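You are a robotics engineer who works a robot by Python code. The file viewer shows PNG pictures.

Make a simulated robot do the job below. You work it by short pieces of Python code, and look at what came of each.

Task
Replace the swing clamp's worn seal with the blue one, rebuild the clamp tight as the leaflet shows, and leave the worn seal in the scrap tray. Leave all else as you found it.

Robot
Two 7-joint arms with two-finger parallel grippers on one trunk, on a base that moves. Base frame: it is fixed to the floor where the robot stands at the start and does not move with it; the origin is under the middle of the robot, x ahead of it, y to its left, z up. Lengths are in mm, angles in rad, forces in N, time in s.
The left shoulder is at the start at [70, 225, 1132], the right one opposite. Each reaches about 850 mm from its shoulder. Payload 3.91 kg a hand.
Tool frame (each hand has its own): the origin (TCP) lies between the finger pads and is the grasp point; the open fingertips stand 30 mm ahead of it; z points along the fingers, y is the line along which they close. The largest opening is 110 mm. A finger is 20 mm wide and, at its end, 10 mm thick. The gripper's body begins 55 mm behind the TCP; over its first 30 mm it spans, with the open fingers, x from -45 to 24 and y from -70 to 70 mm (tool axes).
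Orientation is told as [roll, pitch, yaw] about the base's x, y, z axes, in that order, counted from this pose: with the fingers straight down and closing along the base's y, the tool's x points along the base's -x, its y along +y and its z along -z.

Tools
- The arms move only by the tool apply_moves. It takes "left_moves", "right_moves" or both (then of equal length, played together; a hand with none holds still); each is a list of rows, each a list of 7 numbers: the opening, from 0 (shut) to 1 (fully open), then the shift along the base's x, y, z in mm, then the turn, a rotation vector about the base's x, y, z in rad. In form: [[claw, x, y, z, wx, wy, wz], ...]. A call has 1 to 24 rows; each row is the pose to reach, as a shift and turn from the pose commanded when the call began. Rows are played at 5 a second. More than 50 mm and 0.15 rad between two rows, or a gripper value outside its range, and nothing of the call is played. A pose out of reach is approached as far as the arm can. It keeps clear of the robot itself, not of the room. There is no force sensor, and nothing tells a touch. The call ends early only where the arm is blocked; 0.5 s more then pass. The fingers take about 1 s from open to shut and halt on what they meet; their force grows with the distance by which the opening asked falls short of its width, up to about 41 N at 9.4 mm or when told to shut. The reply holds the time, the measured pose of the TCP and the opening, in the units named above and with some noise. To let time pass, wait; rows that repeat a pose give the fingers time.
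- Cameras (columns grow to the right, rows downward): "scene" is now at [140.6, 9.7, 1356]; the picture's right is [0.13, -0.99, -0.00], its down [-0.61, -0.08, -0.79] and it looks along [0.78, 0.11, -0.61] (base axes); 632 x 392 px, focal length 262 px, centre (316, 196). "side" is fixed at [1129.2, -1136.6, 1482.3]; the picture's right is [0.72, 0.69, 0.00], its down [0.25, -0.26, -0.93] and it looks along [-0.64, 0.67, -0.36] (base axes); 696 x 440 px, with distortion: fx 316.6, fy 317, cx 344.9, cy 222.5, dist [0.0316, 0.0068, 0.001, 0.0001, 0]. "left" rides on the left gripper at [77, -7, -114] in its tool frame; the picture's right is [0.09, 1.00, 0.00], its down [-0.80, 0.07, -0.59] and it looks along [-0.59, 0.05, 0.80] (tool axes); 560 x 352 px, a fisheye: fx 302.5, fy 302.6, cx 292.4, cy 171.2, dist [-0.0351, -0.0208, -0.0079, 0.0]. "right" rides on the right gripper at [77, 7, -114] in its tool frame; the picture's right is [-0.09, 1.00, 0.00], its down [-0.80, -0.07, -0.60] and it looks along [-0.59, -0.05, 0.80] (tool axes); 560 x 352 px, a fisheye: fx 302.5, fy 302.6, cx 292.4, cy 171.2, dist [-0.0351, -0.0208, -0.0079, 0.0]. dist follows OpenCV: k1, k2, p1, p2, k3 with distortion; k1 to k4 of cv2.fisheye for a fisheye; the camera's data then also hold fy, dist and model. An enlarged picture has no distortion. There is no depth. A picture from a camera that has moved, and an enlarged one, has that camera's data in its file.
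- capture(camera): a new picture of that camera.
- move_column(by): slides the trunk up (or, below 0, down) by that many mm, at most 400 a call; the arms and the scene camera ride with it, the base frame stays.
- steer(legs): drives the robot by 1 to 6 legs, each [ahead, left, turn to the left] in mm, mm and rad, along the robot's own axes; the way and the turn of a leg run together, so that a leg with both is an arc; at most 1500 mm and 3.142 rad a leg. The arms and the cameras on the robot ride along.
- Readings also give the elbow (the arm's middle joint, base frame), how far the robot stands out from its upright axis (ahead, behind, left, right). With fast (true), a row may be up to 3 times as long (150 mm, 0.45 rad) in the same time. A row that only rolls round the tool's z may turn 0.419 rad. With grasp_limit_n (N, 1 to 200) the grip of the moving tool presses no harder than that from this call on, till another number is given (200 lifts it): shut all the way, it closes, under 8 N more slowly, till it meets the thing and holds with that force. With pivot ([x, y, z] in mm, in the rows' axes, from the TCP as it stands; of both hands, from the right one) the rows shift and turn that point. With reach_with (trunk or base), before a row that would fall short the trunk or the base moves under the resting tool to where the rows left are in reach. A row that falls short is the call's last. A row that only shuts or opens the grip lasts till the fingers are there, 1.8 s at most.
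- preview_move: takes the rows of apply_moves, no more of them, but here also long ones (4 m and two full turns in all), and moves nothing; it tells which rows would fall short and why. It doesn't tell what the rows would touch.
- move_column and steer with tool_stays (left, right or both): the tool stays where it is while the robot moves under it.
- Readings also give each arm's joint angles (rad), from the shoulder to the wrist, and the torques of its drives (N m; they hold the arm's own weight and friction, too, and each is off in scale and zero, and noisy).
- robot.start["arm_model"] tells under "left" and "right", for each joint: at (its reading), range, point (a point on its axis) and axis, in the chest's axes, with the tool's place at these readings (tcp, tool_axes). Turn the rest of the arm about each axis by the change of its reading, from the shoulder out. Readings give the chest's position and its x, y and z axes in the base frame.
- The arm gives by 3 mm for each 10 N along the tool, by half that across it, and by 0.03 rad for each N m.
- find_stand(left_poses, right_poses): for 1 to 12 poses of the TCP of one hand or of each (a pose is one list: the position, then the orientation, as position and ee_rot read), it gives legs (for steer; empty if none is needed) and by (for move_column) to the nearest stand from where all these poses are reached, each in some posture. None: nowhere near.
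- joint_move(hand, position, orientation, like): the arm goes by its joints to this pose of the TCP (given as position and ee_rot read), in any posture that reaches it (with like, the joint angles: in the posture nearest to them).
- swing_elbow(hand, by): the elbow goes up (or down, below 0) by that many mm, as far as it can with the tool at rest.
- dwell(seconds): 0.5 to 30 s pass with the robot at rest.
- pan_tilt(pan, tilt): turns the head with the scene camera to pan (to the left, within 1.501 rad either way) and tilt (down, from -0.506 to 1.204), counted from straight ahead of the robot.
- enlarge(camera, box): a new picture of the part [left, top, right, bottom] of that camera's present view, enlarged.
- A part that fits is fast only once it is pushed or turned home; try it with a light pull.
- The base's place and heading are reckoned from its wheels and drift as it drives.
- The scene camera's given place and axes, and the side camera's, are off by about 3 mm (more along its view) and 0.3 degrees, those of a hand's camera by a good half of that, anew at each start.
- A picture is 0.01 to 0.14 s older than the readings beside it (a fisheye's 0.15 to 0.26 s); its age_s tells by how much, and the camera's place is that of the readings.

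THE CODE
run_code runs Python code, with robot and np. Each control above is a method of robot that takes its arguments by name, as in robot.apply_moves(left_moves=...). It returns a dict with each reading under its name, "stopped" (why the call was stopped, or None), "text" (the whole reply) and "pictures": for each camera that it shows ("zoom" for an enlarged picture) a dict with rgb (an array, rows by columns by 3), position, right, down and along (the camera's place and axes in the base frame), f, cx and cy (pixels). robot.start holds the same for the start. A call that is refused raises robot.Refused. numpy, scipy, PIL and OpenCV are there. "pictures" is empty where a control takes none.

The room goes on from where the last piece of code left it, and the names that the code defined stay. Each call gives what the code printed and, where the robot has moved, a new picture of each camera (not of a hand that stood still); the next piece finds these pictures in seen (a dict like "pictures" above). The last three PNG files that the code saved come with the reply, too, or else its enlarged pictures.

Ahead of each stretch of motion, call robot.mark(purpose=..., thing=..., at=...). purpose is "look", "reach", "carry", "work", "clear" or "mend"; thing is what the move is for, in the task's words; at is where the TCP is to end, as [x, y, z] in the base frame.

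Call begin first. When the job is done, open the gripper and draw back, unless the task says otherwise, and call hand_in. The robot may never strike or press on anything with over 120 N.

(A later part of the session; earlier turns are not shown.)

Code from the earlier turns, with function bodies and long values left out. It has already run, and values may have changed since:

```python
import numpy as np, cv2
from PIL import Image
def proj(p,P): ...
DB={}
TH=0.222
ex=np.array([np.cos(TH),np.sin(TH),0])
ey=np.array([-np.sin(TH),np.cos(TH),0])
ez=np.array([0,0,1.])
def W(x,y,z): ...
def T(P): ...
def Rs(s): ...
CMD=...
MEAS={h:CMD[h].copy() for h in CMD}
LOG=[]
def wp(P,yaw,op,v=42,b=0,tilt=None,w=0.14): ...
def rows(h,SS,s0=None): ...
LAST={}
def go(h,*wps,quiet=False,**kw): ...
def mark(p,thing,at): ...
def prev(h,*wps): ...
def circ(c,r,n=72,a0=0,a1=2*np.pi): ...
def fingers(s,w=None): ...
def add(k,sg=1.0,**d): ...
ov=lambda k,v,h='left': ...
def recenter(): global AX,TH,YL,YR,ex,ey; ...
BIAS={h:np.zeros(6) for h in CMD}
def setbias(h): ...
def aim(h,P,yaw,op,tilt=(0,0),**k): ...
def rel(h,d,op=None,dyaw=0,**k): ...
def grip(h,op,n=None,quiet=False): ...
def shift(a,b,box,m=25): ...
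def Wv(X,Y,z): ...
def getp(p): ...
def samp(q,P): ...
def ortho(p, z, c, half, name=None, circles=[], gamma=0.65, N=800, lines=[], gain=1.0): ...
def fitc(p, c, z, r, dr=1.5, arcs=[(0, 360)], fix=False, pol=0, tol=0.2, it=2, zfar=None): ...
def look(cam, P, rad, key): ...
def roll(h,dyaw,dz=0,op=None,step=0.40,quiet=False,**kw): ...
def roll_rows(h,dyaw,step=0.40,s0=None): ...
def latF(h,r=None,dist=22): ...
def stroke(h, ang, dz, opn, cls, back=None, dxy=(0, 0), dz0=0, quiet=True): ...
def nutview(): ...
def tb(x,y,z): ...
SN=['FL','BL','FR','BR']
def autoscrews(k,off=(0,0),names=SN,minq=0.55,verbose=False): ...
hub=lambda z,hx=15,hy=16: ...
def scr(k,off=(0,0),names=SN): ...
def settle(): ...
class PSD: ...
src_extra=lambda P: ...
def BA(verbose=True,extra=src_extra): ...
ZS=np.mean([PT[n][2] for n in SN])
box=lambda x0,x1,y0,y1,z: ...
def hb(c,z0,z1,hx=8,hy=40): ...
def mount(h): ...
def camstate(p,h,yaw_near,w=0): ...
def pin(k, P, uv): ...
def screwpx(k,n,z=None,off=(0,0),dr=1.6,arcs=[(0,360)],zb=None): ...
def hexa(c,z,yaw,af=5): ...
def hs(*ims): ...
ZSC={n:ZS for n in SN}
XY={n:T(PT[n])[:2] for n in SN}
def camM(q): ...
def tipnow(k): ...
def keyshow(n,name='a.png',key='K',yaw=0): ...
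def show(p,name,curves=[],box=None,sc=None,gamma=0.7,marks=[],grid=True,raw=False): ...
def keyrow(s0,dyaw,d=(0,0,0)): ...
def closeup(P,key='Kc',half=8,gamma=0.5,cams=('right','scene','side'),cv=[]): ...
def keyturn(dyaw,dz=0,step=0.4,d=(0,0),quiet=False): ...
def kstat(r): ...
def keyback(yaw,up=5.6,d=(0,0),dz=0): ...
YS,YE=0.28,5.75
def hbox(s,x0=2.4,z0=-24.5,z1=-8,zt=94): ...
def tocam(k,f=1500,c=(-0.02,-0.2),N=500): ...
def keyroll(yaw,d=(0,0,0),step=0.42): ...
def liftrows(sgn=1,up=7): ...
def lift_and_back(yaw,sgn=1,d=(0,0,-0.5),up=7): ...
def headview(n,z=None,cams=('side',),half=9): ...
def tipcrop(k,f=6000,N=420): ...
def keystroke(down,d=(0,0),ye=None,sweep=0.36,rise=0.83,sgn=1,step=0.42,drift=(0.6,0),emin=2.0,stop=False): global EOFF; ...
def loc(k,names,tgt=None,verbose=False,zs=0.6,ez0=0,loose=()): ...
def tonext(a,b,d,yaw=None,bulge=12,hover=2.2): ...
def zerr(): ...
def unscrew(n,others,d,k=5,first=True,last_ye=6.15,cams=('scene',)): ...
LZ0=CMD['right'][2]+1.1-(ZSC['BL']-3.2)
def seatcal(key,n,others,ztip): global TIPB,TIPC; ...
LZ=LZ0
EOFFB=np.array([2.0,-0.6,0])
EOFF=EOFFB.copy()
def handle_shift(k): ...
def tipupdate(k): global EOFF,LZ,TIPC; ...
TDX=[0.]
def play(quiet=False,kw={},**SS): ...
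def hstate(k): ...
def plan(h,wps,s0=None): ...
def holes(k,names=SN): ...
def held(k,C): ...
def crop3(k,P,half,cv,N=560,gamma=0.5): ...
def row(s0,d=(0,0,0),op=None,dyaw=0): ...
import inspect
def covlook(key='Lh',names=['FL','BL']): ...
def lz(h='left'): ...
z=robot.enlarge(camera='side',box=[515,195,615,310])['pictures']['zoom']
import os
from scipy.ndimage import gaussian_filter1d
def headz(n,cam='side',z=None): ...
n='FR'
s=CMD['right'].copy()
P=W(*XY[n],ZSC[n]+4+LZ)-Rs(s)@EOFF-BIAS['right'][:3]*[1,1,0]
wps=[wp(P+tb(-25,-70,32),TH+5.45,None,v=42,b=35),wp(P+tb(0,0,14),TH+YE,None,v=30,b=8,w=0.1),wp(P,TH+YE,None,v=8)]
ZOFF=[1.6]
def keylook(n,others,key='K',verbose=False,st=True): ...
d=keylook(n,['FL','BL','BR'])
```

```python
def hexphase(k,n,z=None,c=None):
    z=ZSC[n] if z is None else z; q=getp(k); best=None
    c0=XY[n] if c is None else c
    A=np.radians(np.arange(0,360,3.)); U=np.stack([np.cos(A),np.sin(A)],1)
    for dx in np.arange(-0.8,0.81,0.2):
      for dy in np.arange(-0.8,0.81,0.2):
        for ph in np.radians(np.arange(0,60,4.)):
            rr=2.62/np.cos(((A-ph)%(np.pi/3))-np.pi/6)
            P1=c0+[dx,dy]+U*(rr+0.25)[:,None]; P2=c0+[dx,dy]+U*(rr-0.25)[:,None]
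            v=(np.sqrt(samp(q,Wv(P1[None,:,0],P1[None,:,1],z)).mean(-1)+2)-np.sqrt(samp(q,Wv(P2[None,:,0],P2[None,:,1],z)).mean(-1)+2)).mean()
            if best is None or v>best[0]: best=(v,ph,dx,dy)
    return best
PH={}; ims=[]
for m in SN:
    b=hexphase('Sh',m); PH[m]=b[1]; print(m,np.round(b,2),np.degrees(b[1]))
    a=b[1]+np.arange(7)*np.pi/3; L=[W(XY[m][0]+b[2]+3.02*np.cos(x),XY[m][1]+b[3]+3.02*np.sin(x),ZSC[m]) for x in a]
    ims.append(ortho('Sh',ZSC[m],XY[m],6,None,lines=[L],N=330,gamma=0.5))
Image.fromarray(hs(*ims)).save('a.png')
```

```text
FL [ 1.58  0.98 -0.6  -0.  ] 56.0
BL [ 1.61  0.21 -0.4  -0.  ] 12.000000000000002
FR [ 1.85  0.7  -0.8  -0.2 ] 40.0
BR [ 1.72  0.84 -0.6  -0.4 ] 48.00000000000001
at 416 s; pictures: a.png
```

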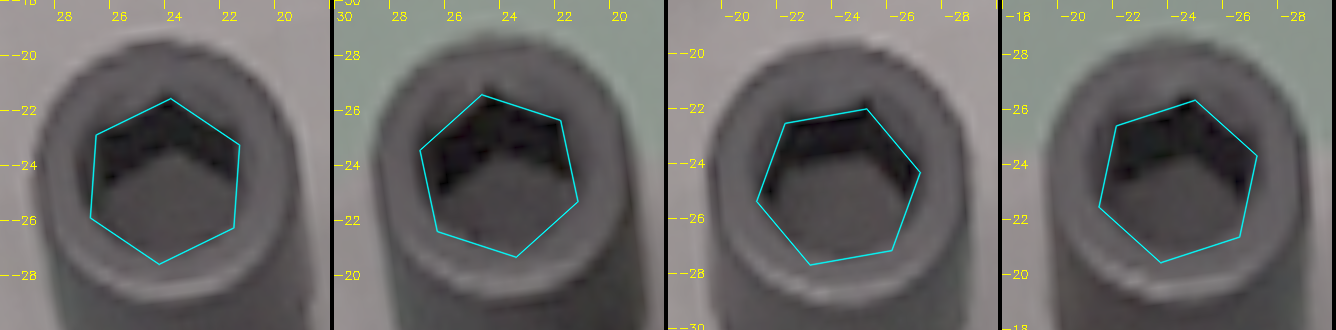

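```python
ZOFF[0]=0.9
DRIFT=[np.array([-0.6,0.])]
def tstroke(n,d,y0=None,ye=None,sweep=0.36,step=0.42,depth=4.3,emin=2.0):
    global EOFF
    ye=YS if ye is None else ye; s0=CMD['right'].copy(); pre=0 if y0 is None else TH+y0-s0[3]; down=d[2]+depth; dx,dy=-d[0],-d[1]; S=[]
    if np.hypot(dx,dy)>0.08 or abs(pre)>0.01:
        k=max(1,int(np.ceil(abs(pre)/0.42))); S+=[keyrow(s0,pre*f,(dx*f,dy*f,0)) for f in np.arange(1,k+1)/k]
    S+=[keyrow(s0,pre,(dx,dy,-down*0.55)),keyrow(s0,pre-0.03,(dx,dy,-down))]
    m=max(3,int(round(sweep/0.12))); S+=[keyrow(s0,pre-sweep*f,(dx,dy,-down)) for f in np.arange(1,m+1)/m]
    s1=S[-1].copy(); e1=EOFF.copy(); e1[0]=max(emin,EOFF[0]-1.0) if EOFF[0]>emin else EOFF[0]
    s1[:3]+=Rs(s1)@(EOFF-e1); EOFF=e1
    a=TH+ye-s1[3]; k=int(np.ceil(abs(a)/step)); dz=max(a/(2*np.pi),ZS-ZSC[n])
    S+=[keyrow(s1,a*f,(DRIFT[0][0]*f*abs(a)/5.1,DRIFT[0][1]*f*abs(a)/5.1,dz*f)) for f in np.arange(1,k+1)/k]
    r=play(quiet=True,kw=dict(fast=True),right=np.array(S)); return r,dz
mark('work','cover screw (front right)',CMD['right'][:3]-[0,0,7])
r,dz=tstroke('FR',np.array([-0.12,0.05,2.3]),y0=5.97,sweep=0.36); kstat(r); print('zerr',zerr(),dz)
print(headz('FR',z=ZSC['FR']-0.6))
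Image.fromarray(closeup(W(*XY['FR'],ZSC['FR']-2),cv=[circ(W(*XY['FR'],ZSC['FR']),4.9)],half=10)).save('a.png')
```

```text
t 419.8 yaw 0.275/0.280 dz 3.2 w 17.0 [13.07, 1.1, 4.59, -1.81, 0.07, 0.56, 0.02] F [-1.9  0.6] q7 2.686 e [-0.005 -0.01 ]
zerr 2.7419409419592284 -0.8482958466798021
(np.float64(956.5295775982827), np.float64(0.6333333333333333))
at 420 s; pictures: scene, right, side, a.png
```

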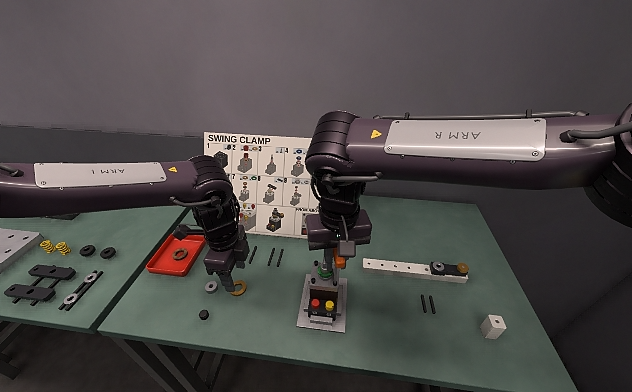

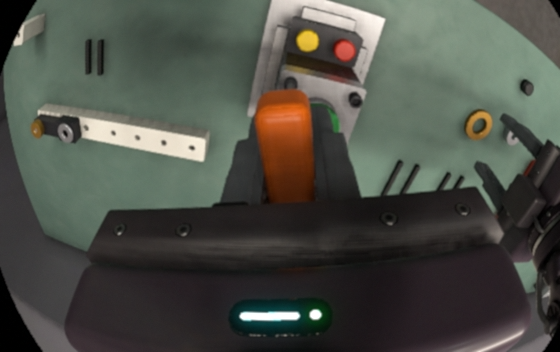

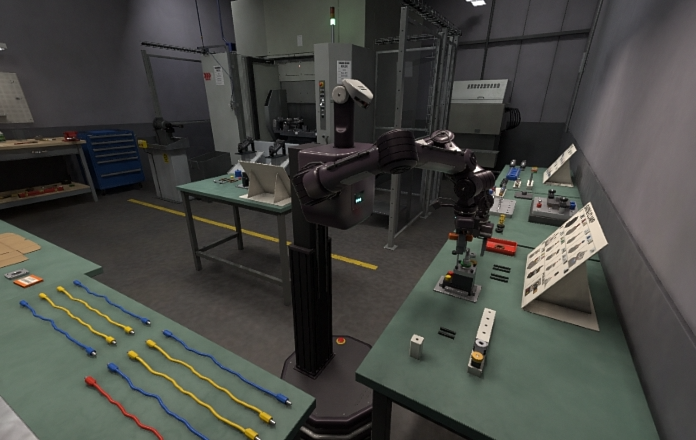

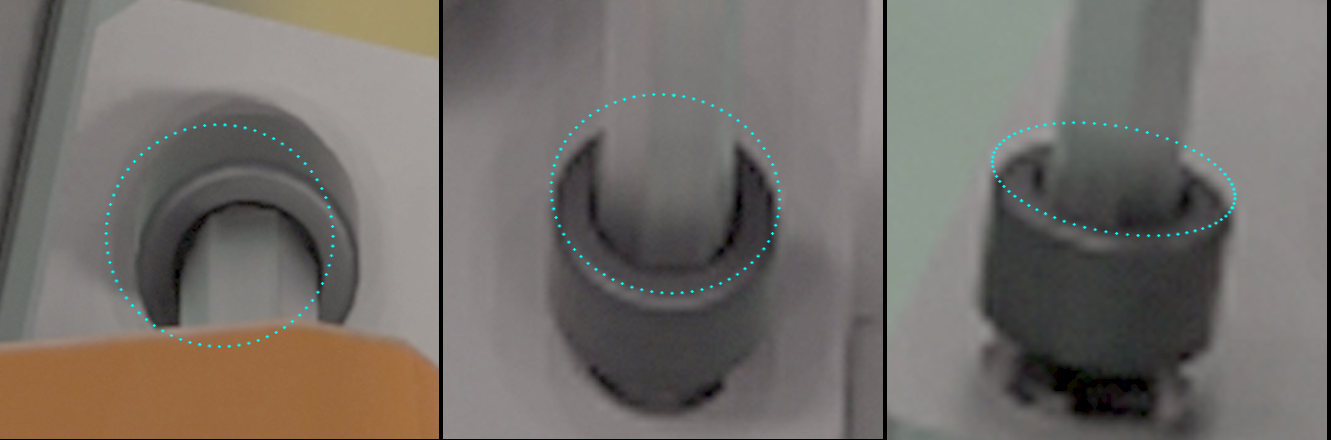

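```python
ZSC['FR']=956.42
DRIFT[0]=np.array([-0.4,0.])
def runin(n,others,k,d=None,y0=None,sweep=0.36):
    # k clockwise strokes; ends with the key in the socket
    for i in range(k):
        if d is None:
            lift_and_back(YE,sgn=-1,d=(-DRIFT[0][0],-DRIFT[0][1],-1.2)); d=keylook(n,others)
        if abs(handle_shift('K'))>9 or np.hypot(*d[:2])>3.0: print('CHECK'); return d
        z0=ZSC[n]; r,dz=tstroke(n,d,y0=y0,sweep=sweep); kstat(r); ze=zerr(); hz,qq=headz(n,z=z0+dz); y0=None; d=None; sweep=0.36
        print('  %s zerr %.1f head %.2f (fit %.2f) expected %.2f'%(n,ze,hz-ZS,qq,z0+dz-ZS))
        if qq>0.5 and hz-(z0+dz)>0.5 or qq<=0.5 and ze>3.6:
            print('  NOT ENGAGED?'); ZSC[n]=min(z0,hz-0.1) if qq>0.5 else z0; return False
        ZSC[n]=z0+dz if qq<=0.5 else 0.5*(z0+dz+hz-0.1)
    return True
ok=runin('FR',['FL','BL','BR'],3); print(ok,ZSC['FR']-ZS)
Image.fromarray(closeup(W(*XY['FR'],ZSC['FR']-2),cv=[circ(W(*XY['FR'],ZSC['FR']),4.9)],half=10)).save('a.png')
```

```text
tip-socket FR [-1.41 -0.01  1.08] screws 3 cost 3.8 E [-1.1 -2.4  0.3] ez0 0.5 tipdx 0.53 handle -3.0
t 428.5 yaw 0.274/0.280 dz 1.5 w 17.0 [13.41, 2.01, 5.45, -2.31, 0.19, 0.36, 0.05] F [-1.1  0.8] q7 2.681 e [-0.002 -0.006]
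  FR zerr 1.0 head 2.40 (fit 0.64) expected 2.44
  tip-socket FR [-0.71  0.11  2.29] screws 3 cost 3.4 E [-1.1 -1.8 -0.7] ez0 -0.8 tipdx 0.63 handle -3.6
t 437.2 yaw 0.273/0.280 dz 2.7 w 17.0 [13.66, 1.99, 5.36, -3.37, 0.58, 0.23, -0.01] F [-0.5  1.9] q7 2.679 e [-0.01  -0.006]
  FR zerr 2.1 head 1.33 (fit 0.67) expected 1.56
  tip-socket FR [0.37 1.37 2.6 ] screws 3 cost 2.6 E [ 0.7 -1.5 -1.4] ez0 -1.6 tipdx 0.80 handle -2.0
t 445.9 yaw 0.278/0.280 dz 2.0 w 17.0 [13.52, 1.42, 4.85, -2.28, -0.14, 0.31, 0.02] F [-1.2 -0.2] q7 2.677 e [-0.002 -0.005]
  FR zerr 1.8 head 0.83 (fit 0.84) expected 0.58
True 0.6530356818284417
at 446 s; pictures: scene, side, a.png
```

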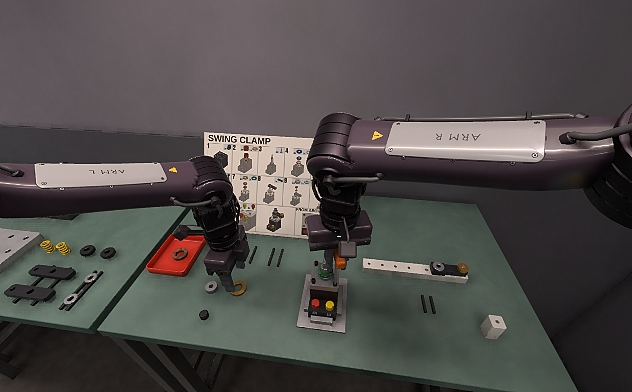

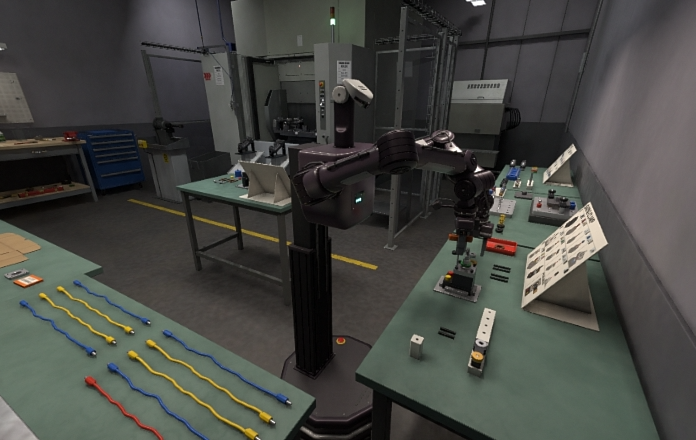

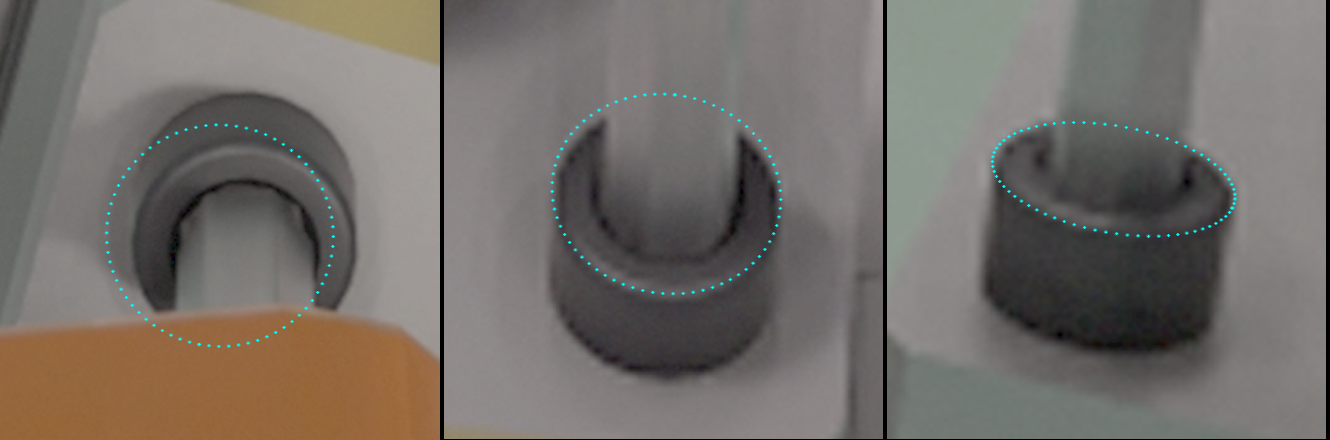

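```python
def tonext2(a,b,yaw,hover=2.6,bulge=12,out=None):
    L=liftrows(-1); c=CMD['right'].copy(); s0=L[-1].copy()
    v=XY[b]-XY[a]-DRIFT[0]; mid=(XY[a]+XY[b])/2
    out=mid/max(np.linalg.norm(mid),1e-6) if out is None else np.array(out,float); dz=ZSC[b]+hover-(s0[2]-LZ+ZOFF[0])
    dy=TH+yaw-s0[3]; n=max(7,int(np.ceil(abs(dy)/0.42))); S=[]; up=max(ZSC.values())+4-(s0[2]-LZ)
    for f in np.arange(1,n+1)/n:
        g=0.5-0.5*np.cos(np.pi*min(1,f*1.1)); xy=v*g+out*bulge*np.sin(np.pi*g)
        S.append(keyrow(s0,dy*f,(xy[0],xy[1],dz*f+5*np.sin(np.pi*f))))
    return np.vstack([L,S])
S=tonext2('FR','BR',6.2)
print([ (T(s[:3]+Rs(s)@EOFF)-[0,0,LZ]).round(1).tolist() for s in S])
print(robot.preview_move(right_moves=rows('right',S))['text'])
print([(r['t'],round(c['right'][3]-TH,2),r['right_joint angles'][6]) for c,m,r in LOG[-12:]])
```

```text
[[-23.3, -25.0, 949.8], [-23.3, -25.0, 951.5], [-23.3, -25.0, 953.3], [-23.3, -25.0, 955.3], [-23.3, -25.0, 955.8], [-22.5, -25.6, 957.1], [-20.4, -27.3, 958.4], [-16.9, -29.8, 959.6], [-12.4, -32.8, 960.6], [-7.0, -35.4, 961.4], [-1.2, -36.9, 962.0], [4.7, -36.6, 962.4], [10.5, -34.8, 962.5], [15.6, -32.0, 962.3], [19.9, -29.0, 962.0], [23.0, -26.7, 961.4], [24.8, -25.3, 960.7], [25.2, -25.0, 959.8], [25.2, -25.0, 959.0]]
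right hand would fall short: row 13, 14, 15, 16, 17, 18, 19 (row 13: joint 5, 7 at its end (1 is at the shoulder); short by 2.0 mm and 2.339 rad; another posture of the arm reaches the last pose; with reach_with the robot looks for a place from which the rows are in reach)
[(415.0, np.float64(5.75), -2.644), (415.5, np.float64(5.75), -2.644), (419.8, np.float64(0.28), 2.686), (423.7, np.float64(5.75), -2.47), (424.2, np.float64(5.75), -2.466), (428.5, np.float64(0.28), 2.681), (432.5, np.float64(5.75), -2.471), (433.0, np.float64(5.75), -2.47), (437.2, np.float64(0.28), 2.679), (441.3, np.float64(5.75), -2.471), (441.8, np.float64(5.75), -2.47), (445.9, np.float64(0.28), 2.677)]
at 446 s; pictures: scene, side
```

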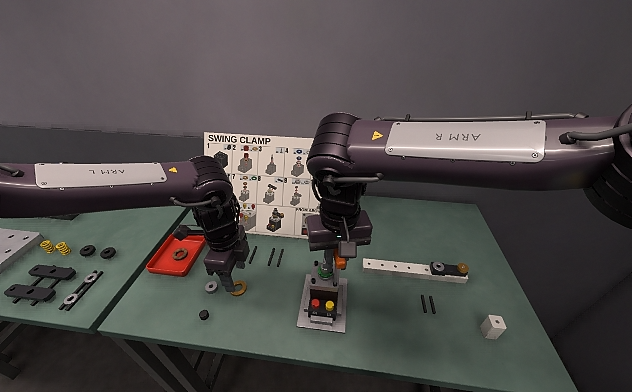

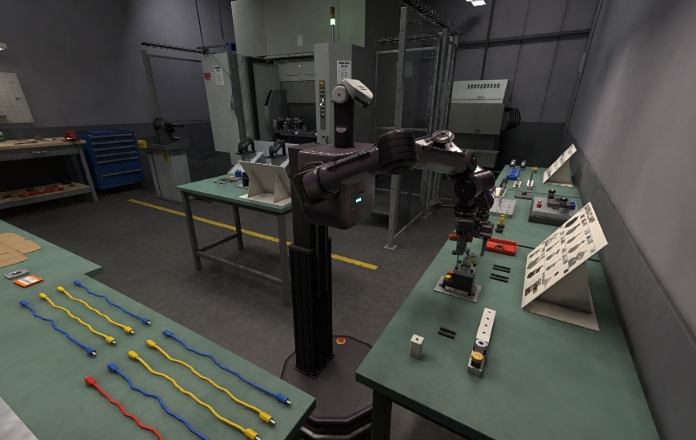

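```python
R_=np.array(rows('right',S)); print(R_[:,4:].round(2))
for k in range(len(R_)):
    v=R_[k,4:]
    if k>5 and v[2]<0: a=np.linalg.norm(v); R_[k,4:]=-v/a*(2*np.pi-a)
print(robot.preview_move(right_moves=R_.tolist())['text'])
print([(r['t'],T(c['right'][:3]).round(0).tolist(),round(c['right'][3]-TH,2),r['right_joint angles'][6]) for c,m,r in LOG if c['right'][3]-TH>5.9 and r['t']<400][::2])
print(robot.start['arm_model']['right'] if isinstance(robot.start['arm_model']['right'],str) else [j['range'] for j in robot.start['arm_model']['right']['joints']] if 'joints' in robot.start['arm_model']['right'] else robot.start['arm_model']['right'].keys())
```

```text
[[-0.   -0.    0.05]
 [-0.   -0.    0.07]
 [-0.   -0.    0.07]
 [-0.   -0.    0.07]
 [-0.   -0.    0.07]
 [-0.   -0.    0.49]
 [-0.   -0.    0.91]
 [-0.   -0.    1.32]
 [-0.   -0.    1.74]
 [-0.   -0.    2.16]
 [-0.   -0.    2.58]
 [-0.   -0.    2.99]
 [ 0.    0.   -2.87]
 [ 0.    0.   -2.45]
 [ 0.    0.   -2.03]
 [ 0.    0.   -1.62]
 [ 0.    0.   -1.2 ]
 [ 0.    0.   -0.78]
 [ 0.    0.   -0.36]]
every row is in reach
[(236.3, [-22.0, 25.0, 1049.0], np.float64(6.15), -2.793), (284.0, [26.0, 26.0, 1042.0], np.float64(6.15), -2.951), (329.0, [26.0, -23.0, 1050.0], np.float64(6.08), -2.904), (331.5, [-90.0, -265.0, 1100.0], np.float64(6.08), -3.012)]
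dict_keys(['at', 'range', 'point', 'axis', 'slides', 'tcp', 'tool_axes'])
at 446 s; pictures: scene, side
```

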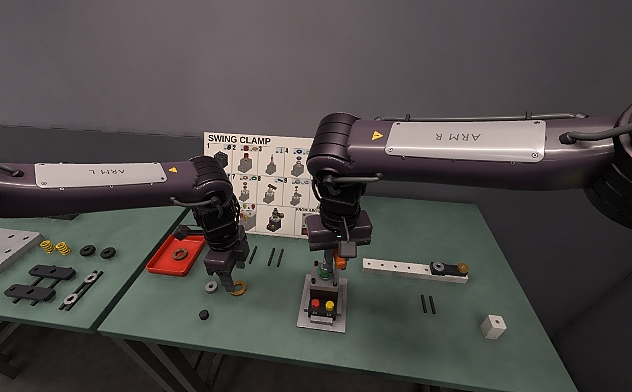

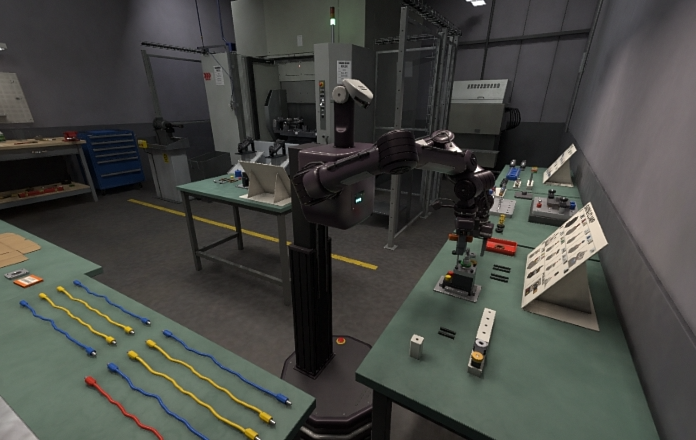

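```python
S=tonext2('FR','BR',6.15)
mark('reach','cover screw (back right) with the hex key',S[-1][:3])
r=play(kw=dict(fast=True),right=S)
n='BR'; d=keylook(n,['FL','BL','FR'],verbose=True); keyshow(n,yaw=PH[n])
```

```text
right t 450.2 T [  25.28  -22.12 1049.6 ] yawT 6.150 tilt [0.002 0.   ] w 17.0 | err [-1.97  2.54  1.11] [0.    0.001 0.001] q [ 2.32 -0.15 -2.47  1.41 -0.61  0.86 -2.92]
FL [-23.416  27.066   4.83    0.875]
BL [25.059 27.186  4.83   0.8  ]
FR [-23.31  -21.337   4.83    1.   ]
BR [ 24.696 -21.173   4.83    0.831]
  tip-socket BR [-1.44  1.27  3.32] screws 4 cost 8.2 E [ 0.1 -2.9 -0.6] ez0 -1.3 tipdx 0.93 handle -1.7
at 451 s; pictures: scene, right, side, a.png
```

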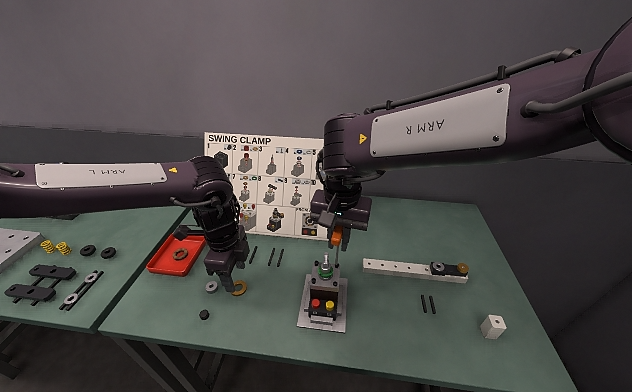

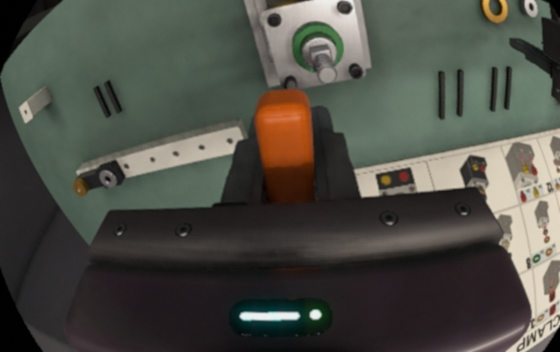

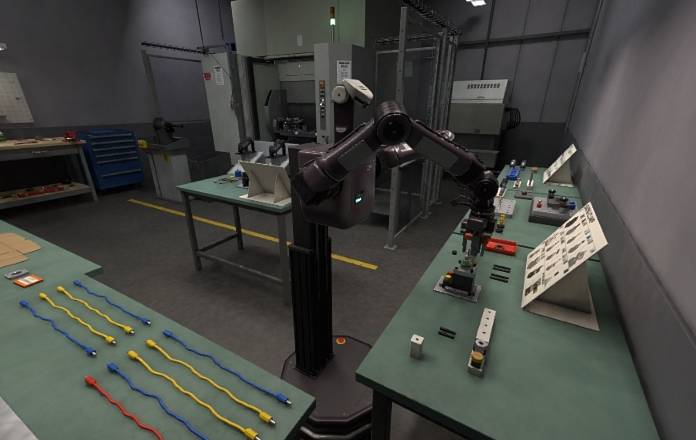

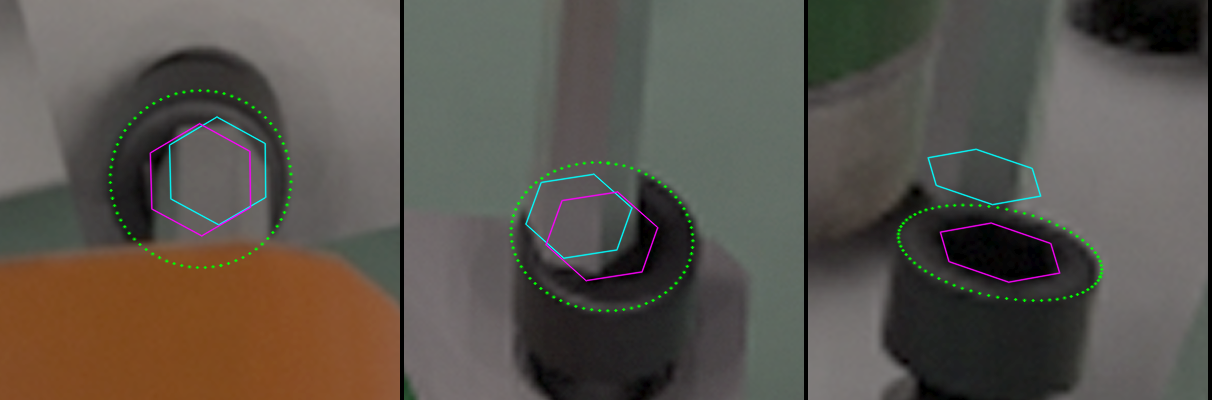

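```python
def tseat(n,d,y0=None,sweep=0.36,depth=4.3,rate=0.12):
    s0=CMD['right'].copy(); pre=0 if y0 is None else TH+y0-s0[3]; down=d[2]+depth; dx,dy=-d[0],-d[1]; S=[]
    if np.hypot(dx,dy)>0.08 or abs(pre)>0.01:
        k=max(1,int(np.ceil(abs(pre)/0.42))); S+=[keyrow(s0,pre*f,(dx*f,dy*f,0)) for f in np.arange(1,k+1)/k]
    S+=[keyrow(s0,pre,(dx,dy,-down*0.55)),keyrow(s0,pre-0.03,(dx,dy,-down))]
    m=max(3,int(round(sweep/rate))); S+=[keyrow(s0,pre-sweep*f,(dx,dy,-down)) for f in np.arange(1,m+1)/m]
    return play(quiet=True,kw=dict(fast=True),right=np.array(S))
def tturn(n,ye=None,step=0.42):
    ye=YS if ye is None else ye; s1=CMD['right'].copy(); a=TH+ye-s1[3]; k=int(np.ceil(abs(a)/step)); dz=max(a/(2*np.pi),min(0,ZS-ZSC[n]))
    S=[keyrow(s1,a*f,(DRIFT[0][0]*f*abs(a)/5.1,DRIFT[0][1]*f*abs(a)/5.1,dz*f)) for f in np.arange(1,k+1)/k]
    r=play(quiet=True,kw=dict(fast=True),right=np.array(S)); ZSC[n]+=dz; return r
mark('work','cover screw (back right)',CMD['right'][:3]-[0,0,7])
r=tseat('BR',np.array([-1.7,1.05,2.85]),sweep=0.4); kstat(r); ze=zerr(); print(ze)
Image.fromarray(closeup(W(*XY['BR'],ZSC['BR']-2),cv=[circ(W(*XY['BR'],ZSC['BR']),4.9)],half=10)).save('a.png')
```

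```text
t 452.3 yaw 5.745/5.750 dz 1.8 w 17.0 [13.5, 3.47, 2.16, -5.44, -0.17, -0.01, 0.02] F [ 0.  -0.6] q7 -2.602 e [ 0.002 -0.004]
1.3804638275278194
at 452 s; pictures: scene, right, side, a.png
```

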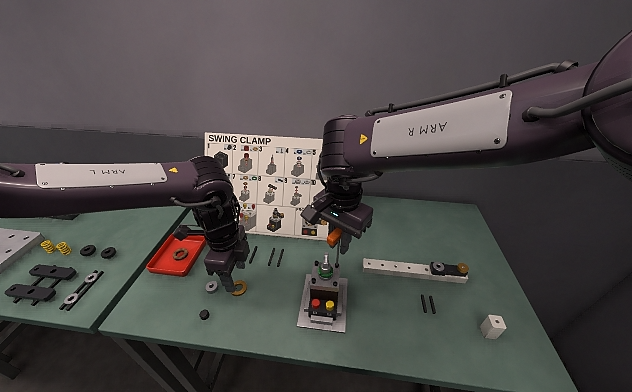

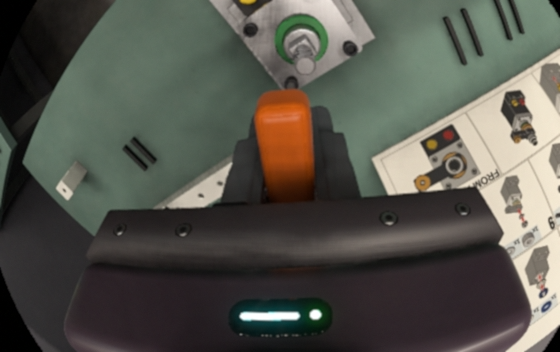

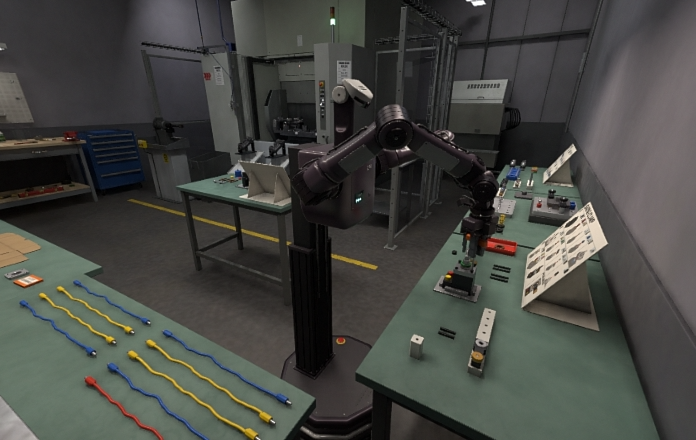

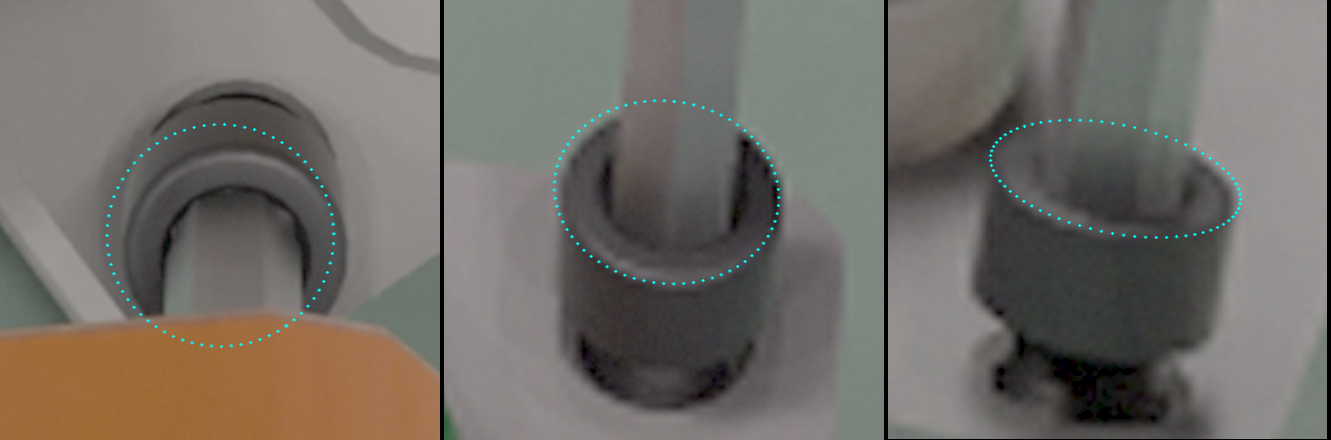

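```python
ZOFF[0]=0.6; n='BR'
ZSC[n]-=0.04; r=tturn(n); kstat(r); hz=headz(n); print('zerr %.1f'%zerr(),hz[0]-ZS,hz[1],ZSC[n]-ZS)
if hz[0]-ZSC[n]<0.55:
    ok=runin(n,['FL','BL','FR'],3); print(ok,ZSC[n]-ZS)
Image.fromarray(closeup(W(*XY[n],ZSC[n]-2),cv=[circ(W(*XY[n],ZSC[n]),4.9)],half=10)).save('a.png')
```

```text
t 455.6 yaw 0.270/0.280 dz 2.3 w 17.0 [13.82, 2.8, 3.98, -3.35, 0.19, -0.07, 0.02] F [0.4 0.5] q7 2.543 e [-0.003 -0.004]
zerr 2.2 3.057419263651582 0.625 3.189422461287336
  tip edge weak 0.013814417802210145
  tip-socket BR [ 0.46 -0.6  -2.22] screws 3 cost 8.4 E [-0.3 -2.2 -1.3] ez0 -2.5 tipdx 0.93 handle -28.0
CHECK
[ 0.46  -0.6   -2.225] 3.189422461287336
at 460 s; pictures: scene, right, side, a.png
```

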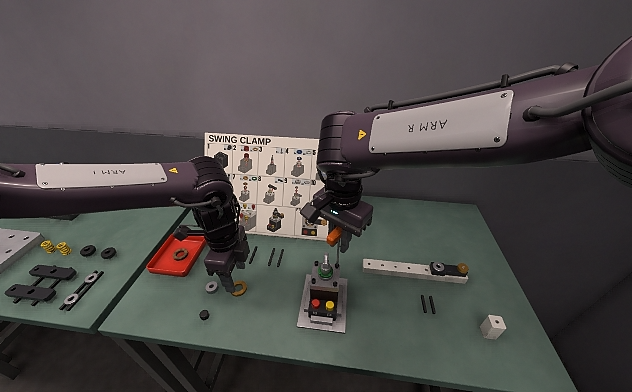

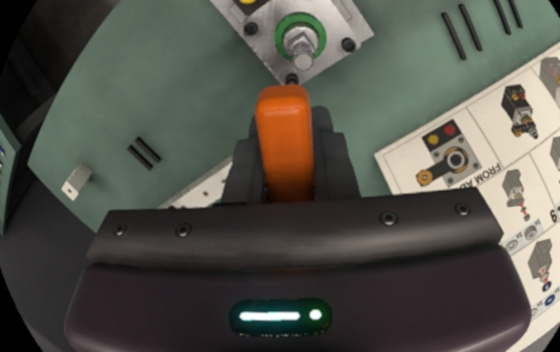

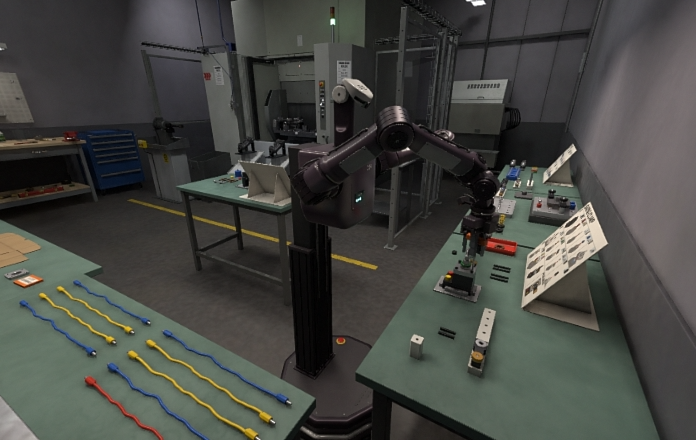

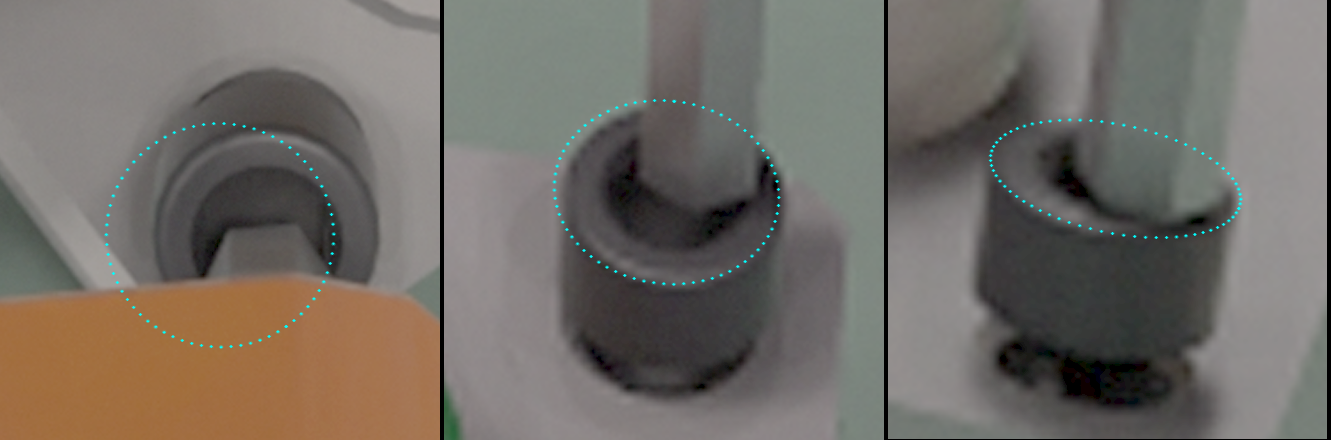

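```python
mark('mend','hex key',CMD['right'][:3]+[0,0,5])
print('zerr',zerr(),LAST['r']['right_joint torques'],latF('right',dist=94),LZ,LZ0,EOFF,EOFFB,TDX)
r=play(right=np.array([keyrow(CMD['right'],0,(0,0,z)) for z in(2.5,4.5)]))
d=keylook(n,['FL','BL','FR'],verbose=True); keyshow(n,yaw=0); print(zerr(),LZ,EOFF)
P=W(*XY[n],1010); s=hstate('K'); t=tipnow('K')
cv=[np.array([W(t[0],t[1],t[2]),W(t[0],t[1],t[2]+90)])]+fingers(s)
look('side',P,60,'Dk'); look('scene',P,60,'Sk')
Image.fromarray(hs(show('Dk',None,cv,sc=1.4,grid=False),show('Sk',None,cv,sc=1.4,grid=False))).save('b.png')
Image.fromarray(tipcrop('K')).save('c.png')
```

```text
zerr 1.3652440109979125 [15.52, 3.92, 2.79, -5.41, -0.06, -0.05, 0.01] [ 0.2 -0.2] 94.5181977690728 89.1374719084771 [ 2.928 -0.6    0.   ] [ 2.  -0.6  0. ] [np.float64(0.9281454687334703)]
right t 461.0 T [  25.91  -24.73 1052.8 ] yawT 5.744 tilt [-0.003 -0.004] w 17.0 | err [-2.85  2.16  1.53] [-0.006 -0.004 -0.003] q [ 2.25 -0.1  -2.36  1.37 -0.83  0.81 -2.66]
  tip edge weak -1.8683291674076558e-05
FL [-22.889  25.392   4.83    0.483]
BL [25.154 25.515  4.83   0.833]
FR [-22.904 -22.895   4.83    0.983]
BR [ 25.268 -22.664   4.83    0.883]
  tip-socket BR [ 0.16 -0.88  1.71] screws 3 cost 2.7 E [-0.7 -1.7 -0.9] ez0 -1.4 tipdx 0.93 handle -27.1
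1.0529923933072496 94.35550569906547 [ 2.928 -0.6    0.   ]
at 461 s; pictures: scene, right, side, a.png, b.png, c.png
```

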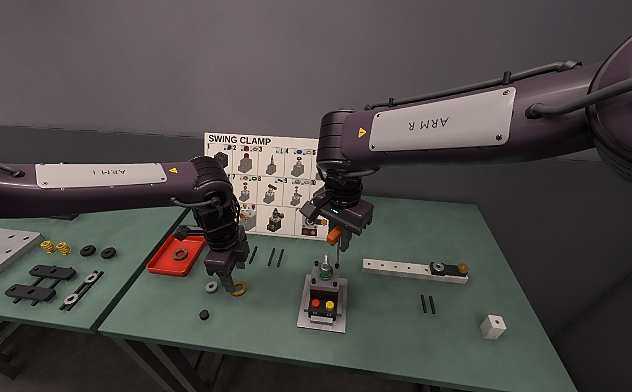

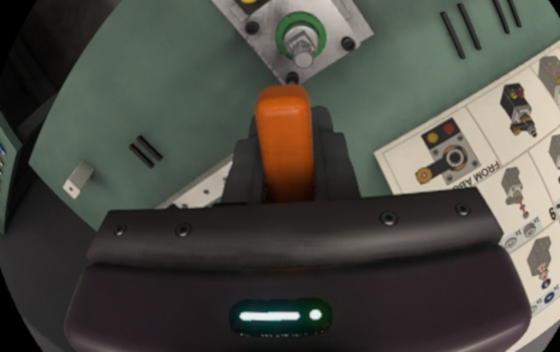

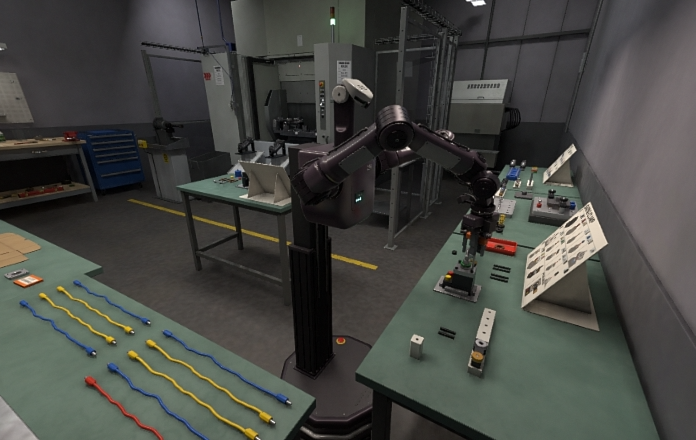

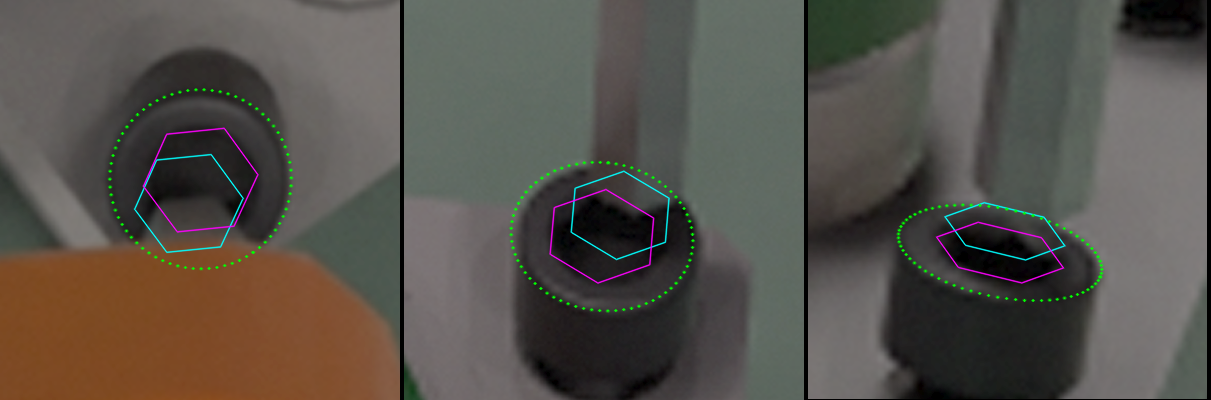

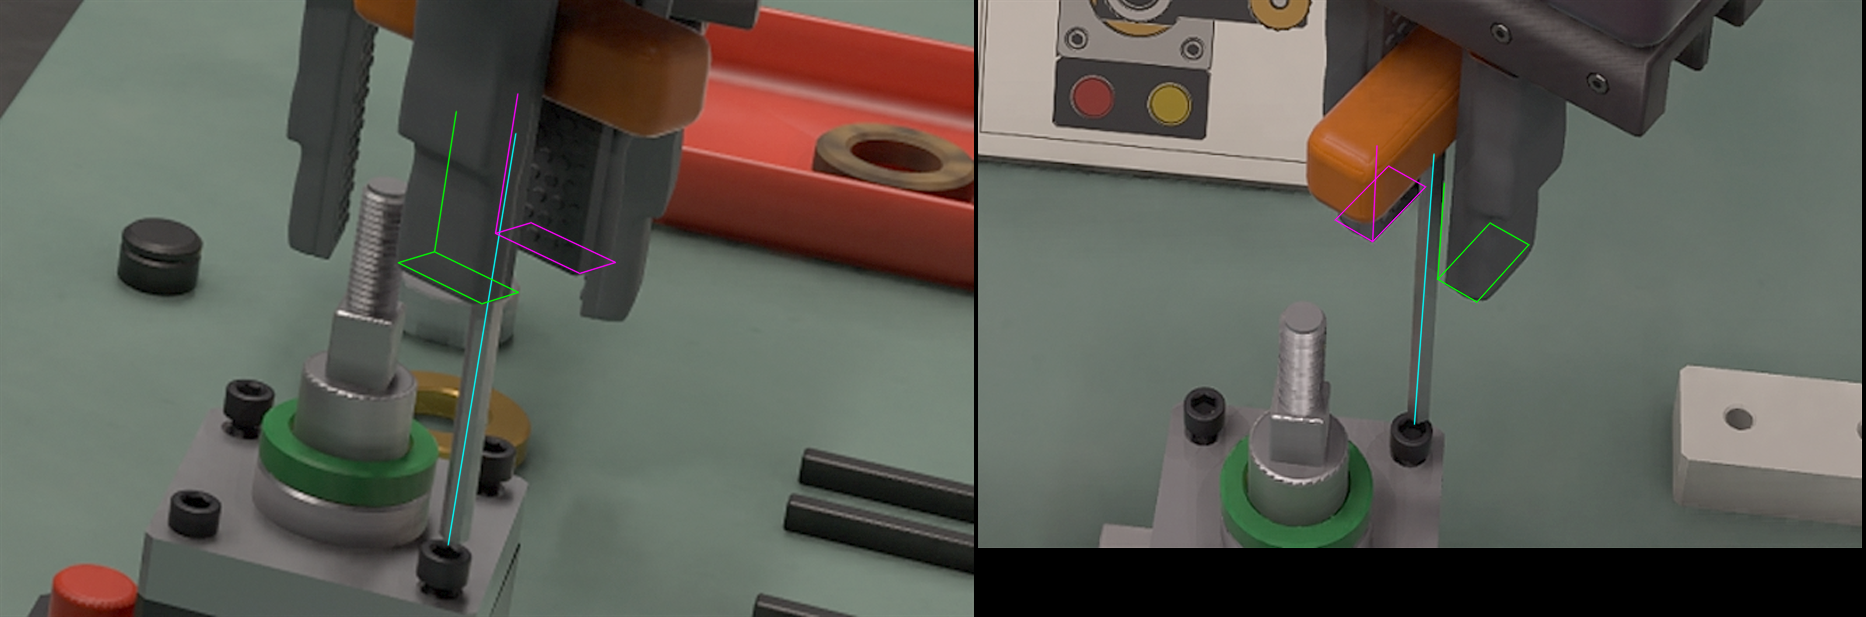

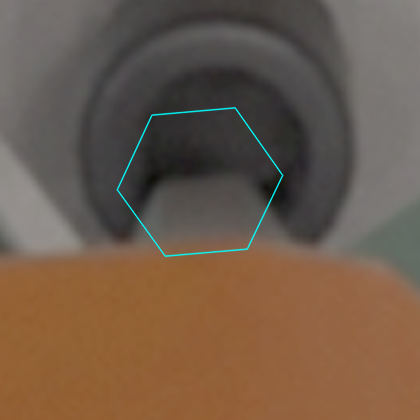

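```python
def px2d(n,pts,zs=None):
    # pts: {'ts':(dx,dy),'td':(dx,dy)} offsets in keyshow pixels from the socket centre
    P=W(*XY[n],ZSC[n]+3); A=[];b=[]
    for k,o in pts.items():
        q=getp(k); h=11*q['f']/np.linalg.norm(P-q['position']); sc=200/h; P0=W(*XY[n],ZSC[n])
        J=np.stack([(proj(q,P0+v)[0]-proj(q,P0)[0])*sc for v in(ex,ey,ez)],1); A.append(J); b+=list(o)
    x,res,_,_=np.linalg.lstsq(np.vstack(A),np.array(b,float),rcond=None); return x,res
print(px2d(n,{'ts':(38,-53),'td':(37,-52)}))
def shaft(k,P0,zs):
    q=getp(k); v=T(P0)[:2]-T(q['position'])[:2]; v/=np.linalg.norm(v); u=np.array([-v[1],v[0]]); c=T(P0); out=[]
    t=np.arange(-7,7,0.05)
    for z in zs:
        I=np.stack([np.sqrt(samp(q,Wv((c[0]+u[0]*t)[None],(c[1]+u[1]*t)[None],c[2]+z+dz))[0]+2) for dz in(-1,-.5,0,.5,1)]).mean(0)
        g=np.linalg.norm(gaussian_filter1d(I,4,axis=0,order=1),axis=1)
        best=max(((g[i]+g[j],i,j) for i in range(len(t)) for j in range(i+98,min(len(t),i+120))))
        out.append(((t[best[1]]+t[best[2]])/2,t[best[2]]-t[best[1]]))
    return u,np.array(out)
for k in('Dk','Sk'):
    zs=np.arange(8,56,6); u,o=shaft(k,W(*XY[n],ZSC[n]),zs); print(k,u,o.T.round(2),np.polyfit(zs,o[:,0],1))
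print('tool x',-np.array([np.cos(5.75),np.sin(5.75)]),MEAS['right'][4:6],CMD['right'][4:6])
```

```text
(array([ 1.204, -1.632,  3.899]), array([143.545]))
Dk [-0.994 -0.107] [[-0.98 -1.   -0.9  -1.2  -0.48 -0.53 -0.3  -0.33]
 [ 5.55  5.8   5.7   4.9   5.95  5.65  5.9   5.65]] [ 0.02  -1.282]
Sk [-0.012  1.   ] [[-1.7  -1.7  -1.58 -1.6  -1.53 -1.48 -1.4  -1.35]
 [ 5.    4.9   4.95  4.9   5.05  4.95  5.    5.  ]] [ 0.009 -1.789]
tool x [-0.861  0.508] [-0.003 -0.004] [ 0.001 -0.001]
at 461 s; pictures: none, as the robot has not moved
```

```python
print(headz('BR'),ZSC['BR'])
def keylook2(n,zs=np.arange(7,26,3),verbose=False):
    A=[];b=[]; zt=CMD['right'][2]-LZ+ZOFF[0]-ZSC[n]
    for cam in('side','scene'):
        k='k2'+cam; look(cam,W(*XY[n],ZSC[n]+10),26,k); u,o=shaft(k,W(*XY[n],ZSC[n]),zs+max(0,zt-2))
        m=np.median(o[:,0]); ok=np.abs(o[:,0]-m)<0.35
        off=o[ok,0].mean()-(u@KLEAN())*((zs+max(0,zt-2))[ok].mean()-zt)
        best=max([fitc(k,XY[n]+np.array([u[1],-u[0]])*s,ZSC[n],4.85,dr=1.2,zfar=ZSC[n]-6,fix=True,pol=1,tol=0.25) for s in(-1,0,1)],key=lambda c:c[3])
        h=(best[:2]-XY[n])@u if best[3]>0.45 else 0
        if verbose: print(cam,o.T.round(2),'head',round(h,2),round(best[3],2))
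        A.append(u); b.append(off-h)
    return np.r_[np.linalg.solve(np.array(A),b),zt]
LEAN=[0.02]
def KLEAN(): y=CMD['right'][3]-TH; return -np.array([np.cos(y),np.sin(y)])*LEAN[0]
src=inspect.getsource(tipupdate).replace('range(150,N)','range(70,N)'); exec(src)
q=getp('K'); TIPB=(W(XY[n][0]+1.45,XY[n][1]-1.72,ZSC[n]+4.1)-q['position'])@camM(q); TIPC=TIPB.copy()
HREF=tocam('K'); LZ0=LZ=CMD['right'][2]+ZOFF[0]-(ZSC[n]+4.1); TDX[0]=0; EOFFB=np.array([1.38,-0.6,0]); EOFF=EOFFB.copy(); print('LZ',LZ)
d=keylook(n,['FL','BL','FR'],st=False); print(keylook2(n,verbose=True)); keyshow(n)
Image.fromarray(tipcrop('K')).save('c.png')
```

```text
(np.float64(956.1739820105836), np.float64(0.6583333333333333)) 956.3549310238967
LZ 91.41079586640603
  tip-socket BR [ 1.22 -1.57  4.3 ] screws 3 cost 2.0 E [-0.8 -1.6 -0.6] ez0 -0.9 tipdx 0.21 handle -0.1
side [[-0.98 -0.75 -1.   -0.93 -0.9  -0.83 -1.25]
 [ 5.65  5.2   5.8   5.75  5.7   5.75  4.9 ]] head -0.02 0.62
scene [[-1.65 -1.65 -1.65 -1.58 -1.53 -1.58 -1.5 ]
 [ 5.    4.9   5.    4.95  4.95  5.05  4.9 ]] head -0.4 0.62
[ 1.301 -1.318  4.078]
at 461 s; pictures: a.png, c.png
```

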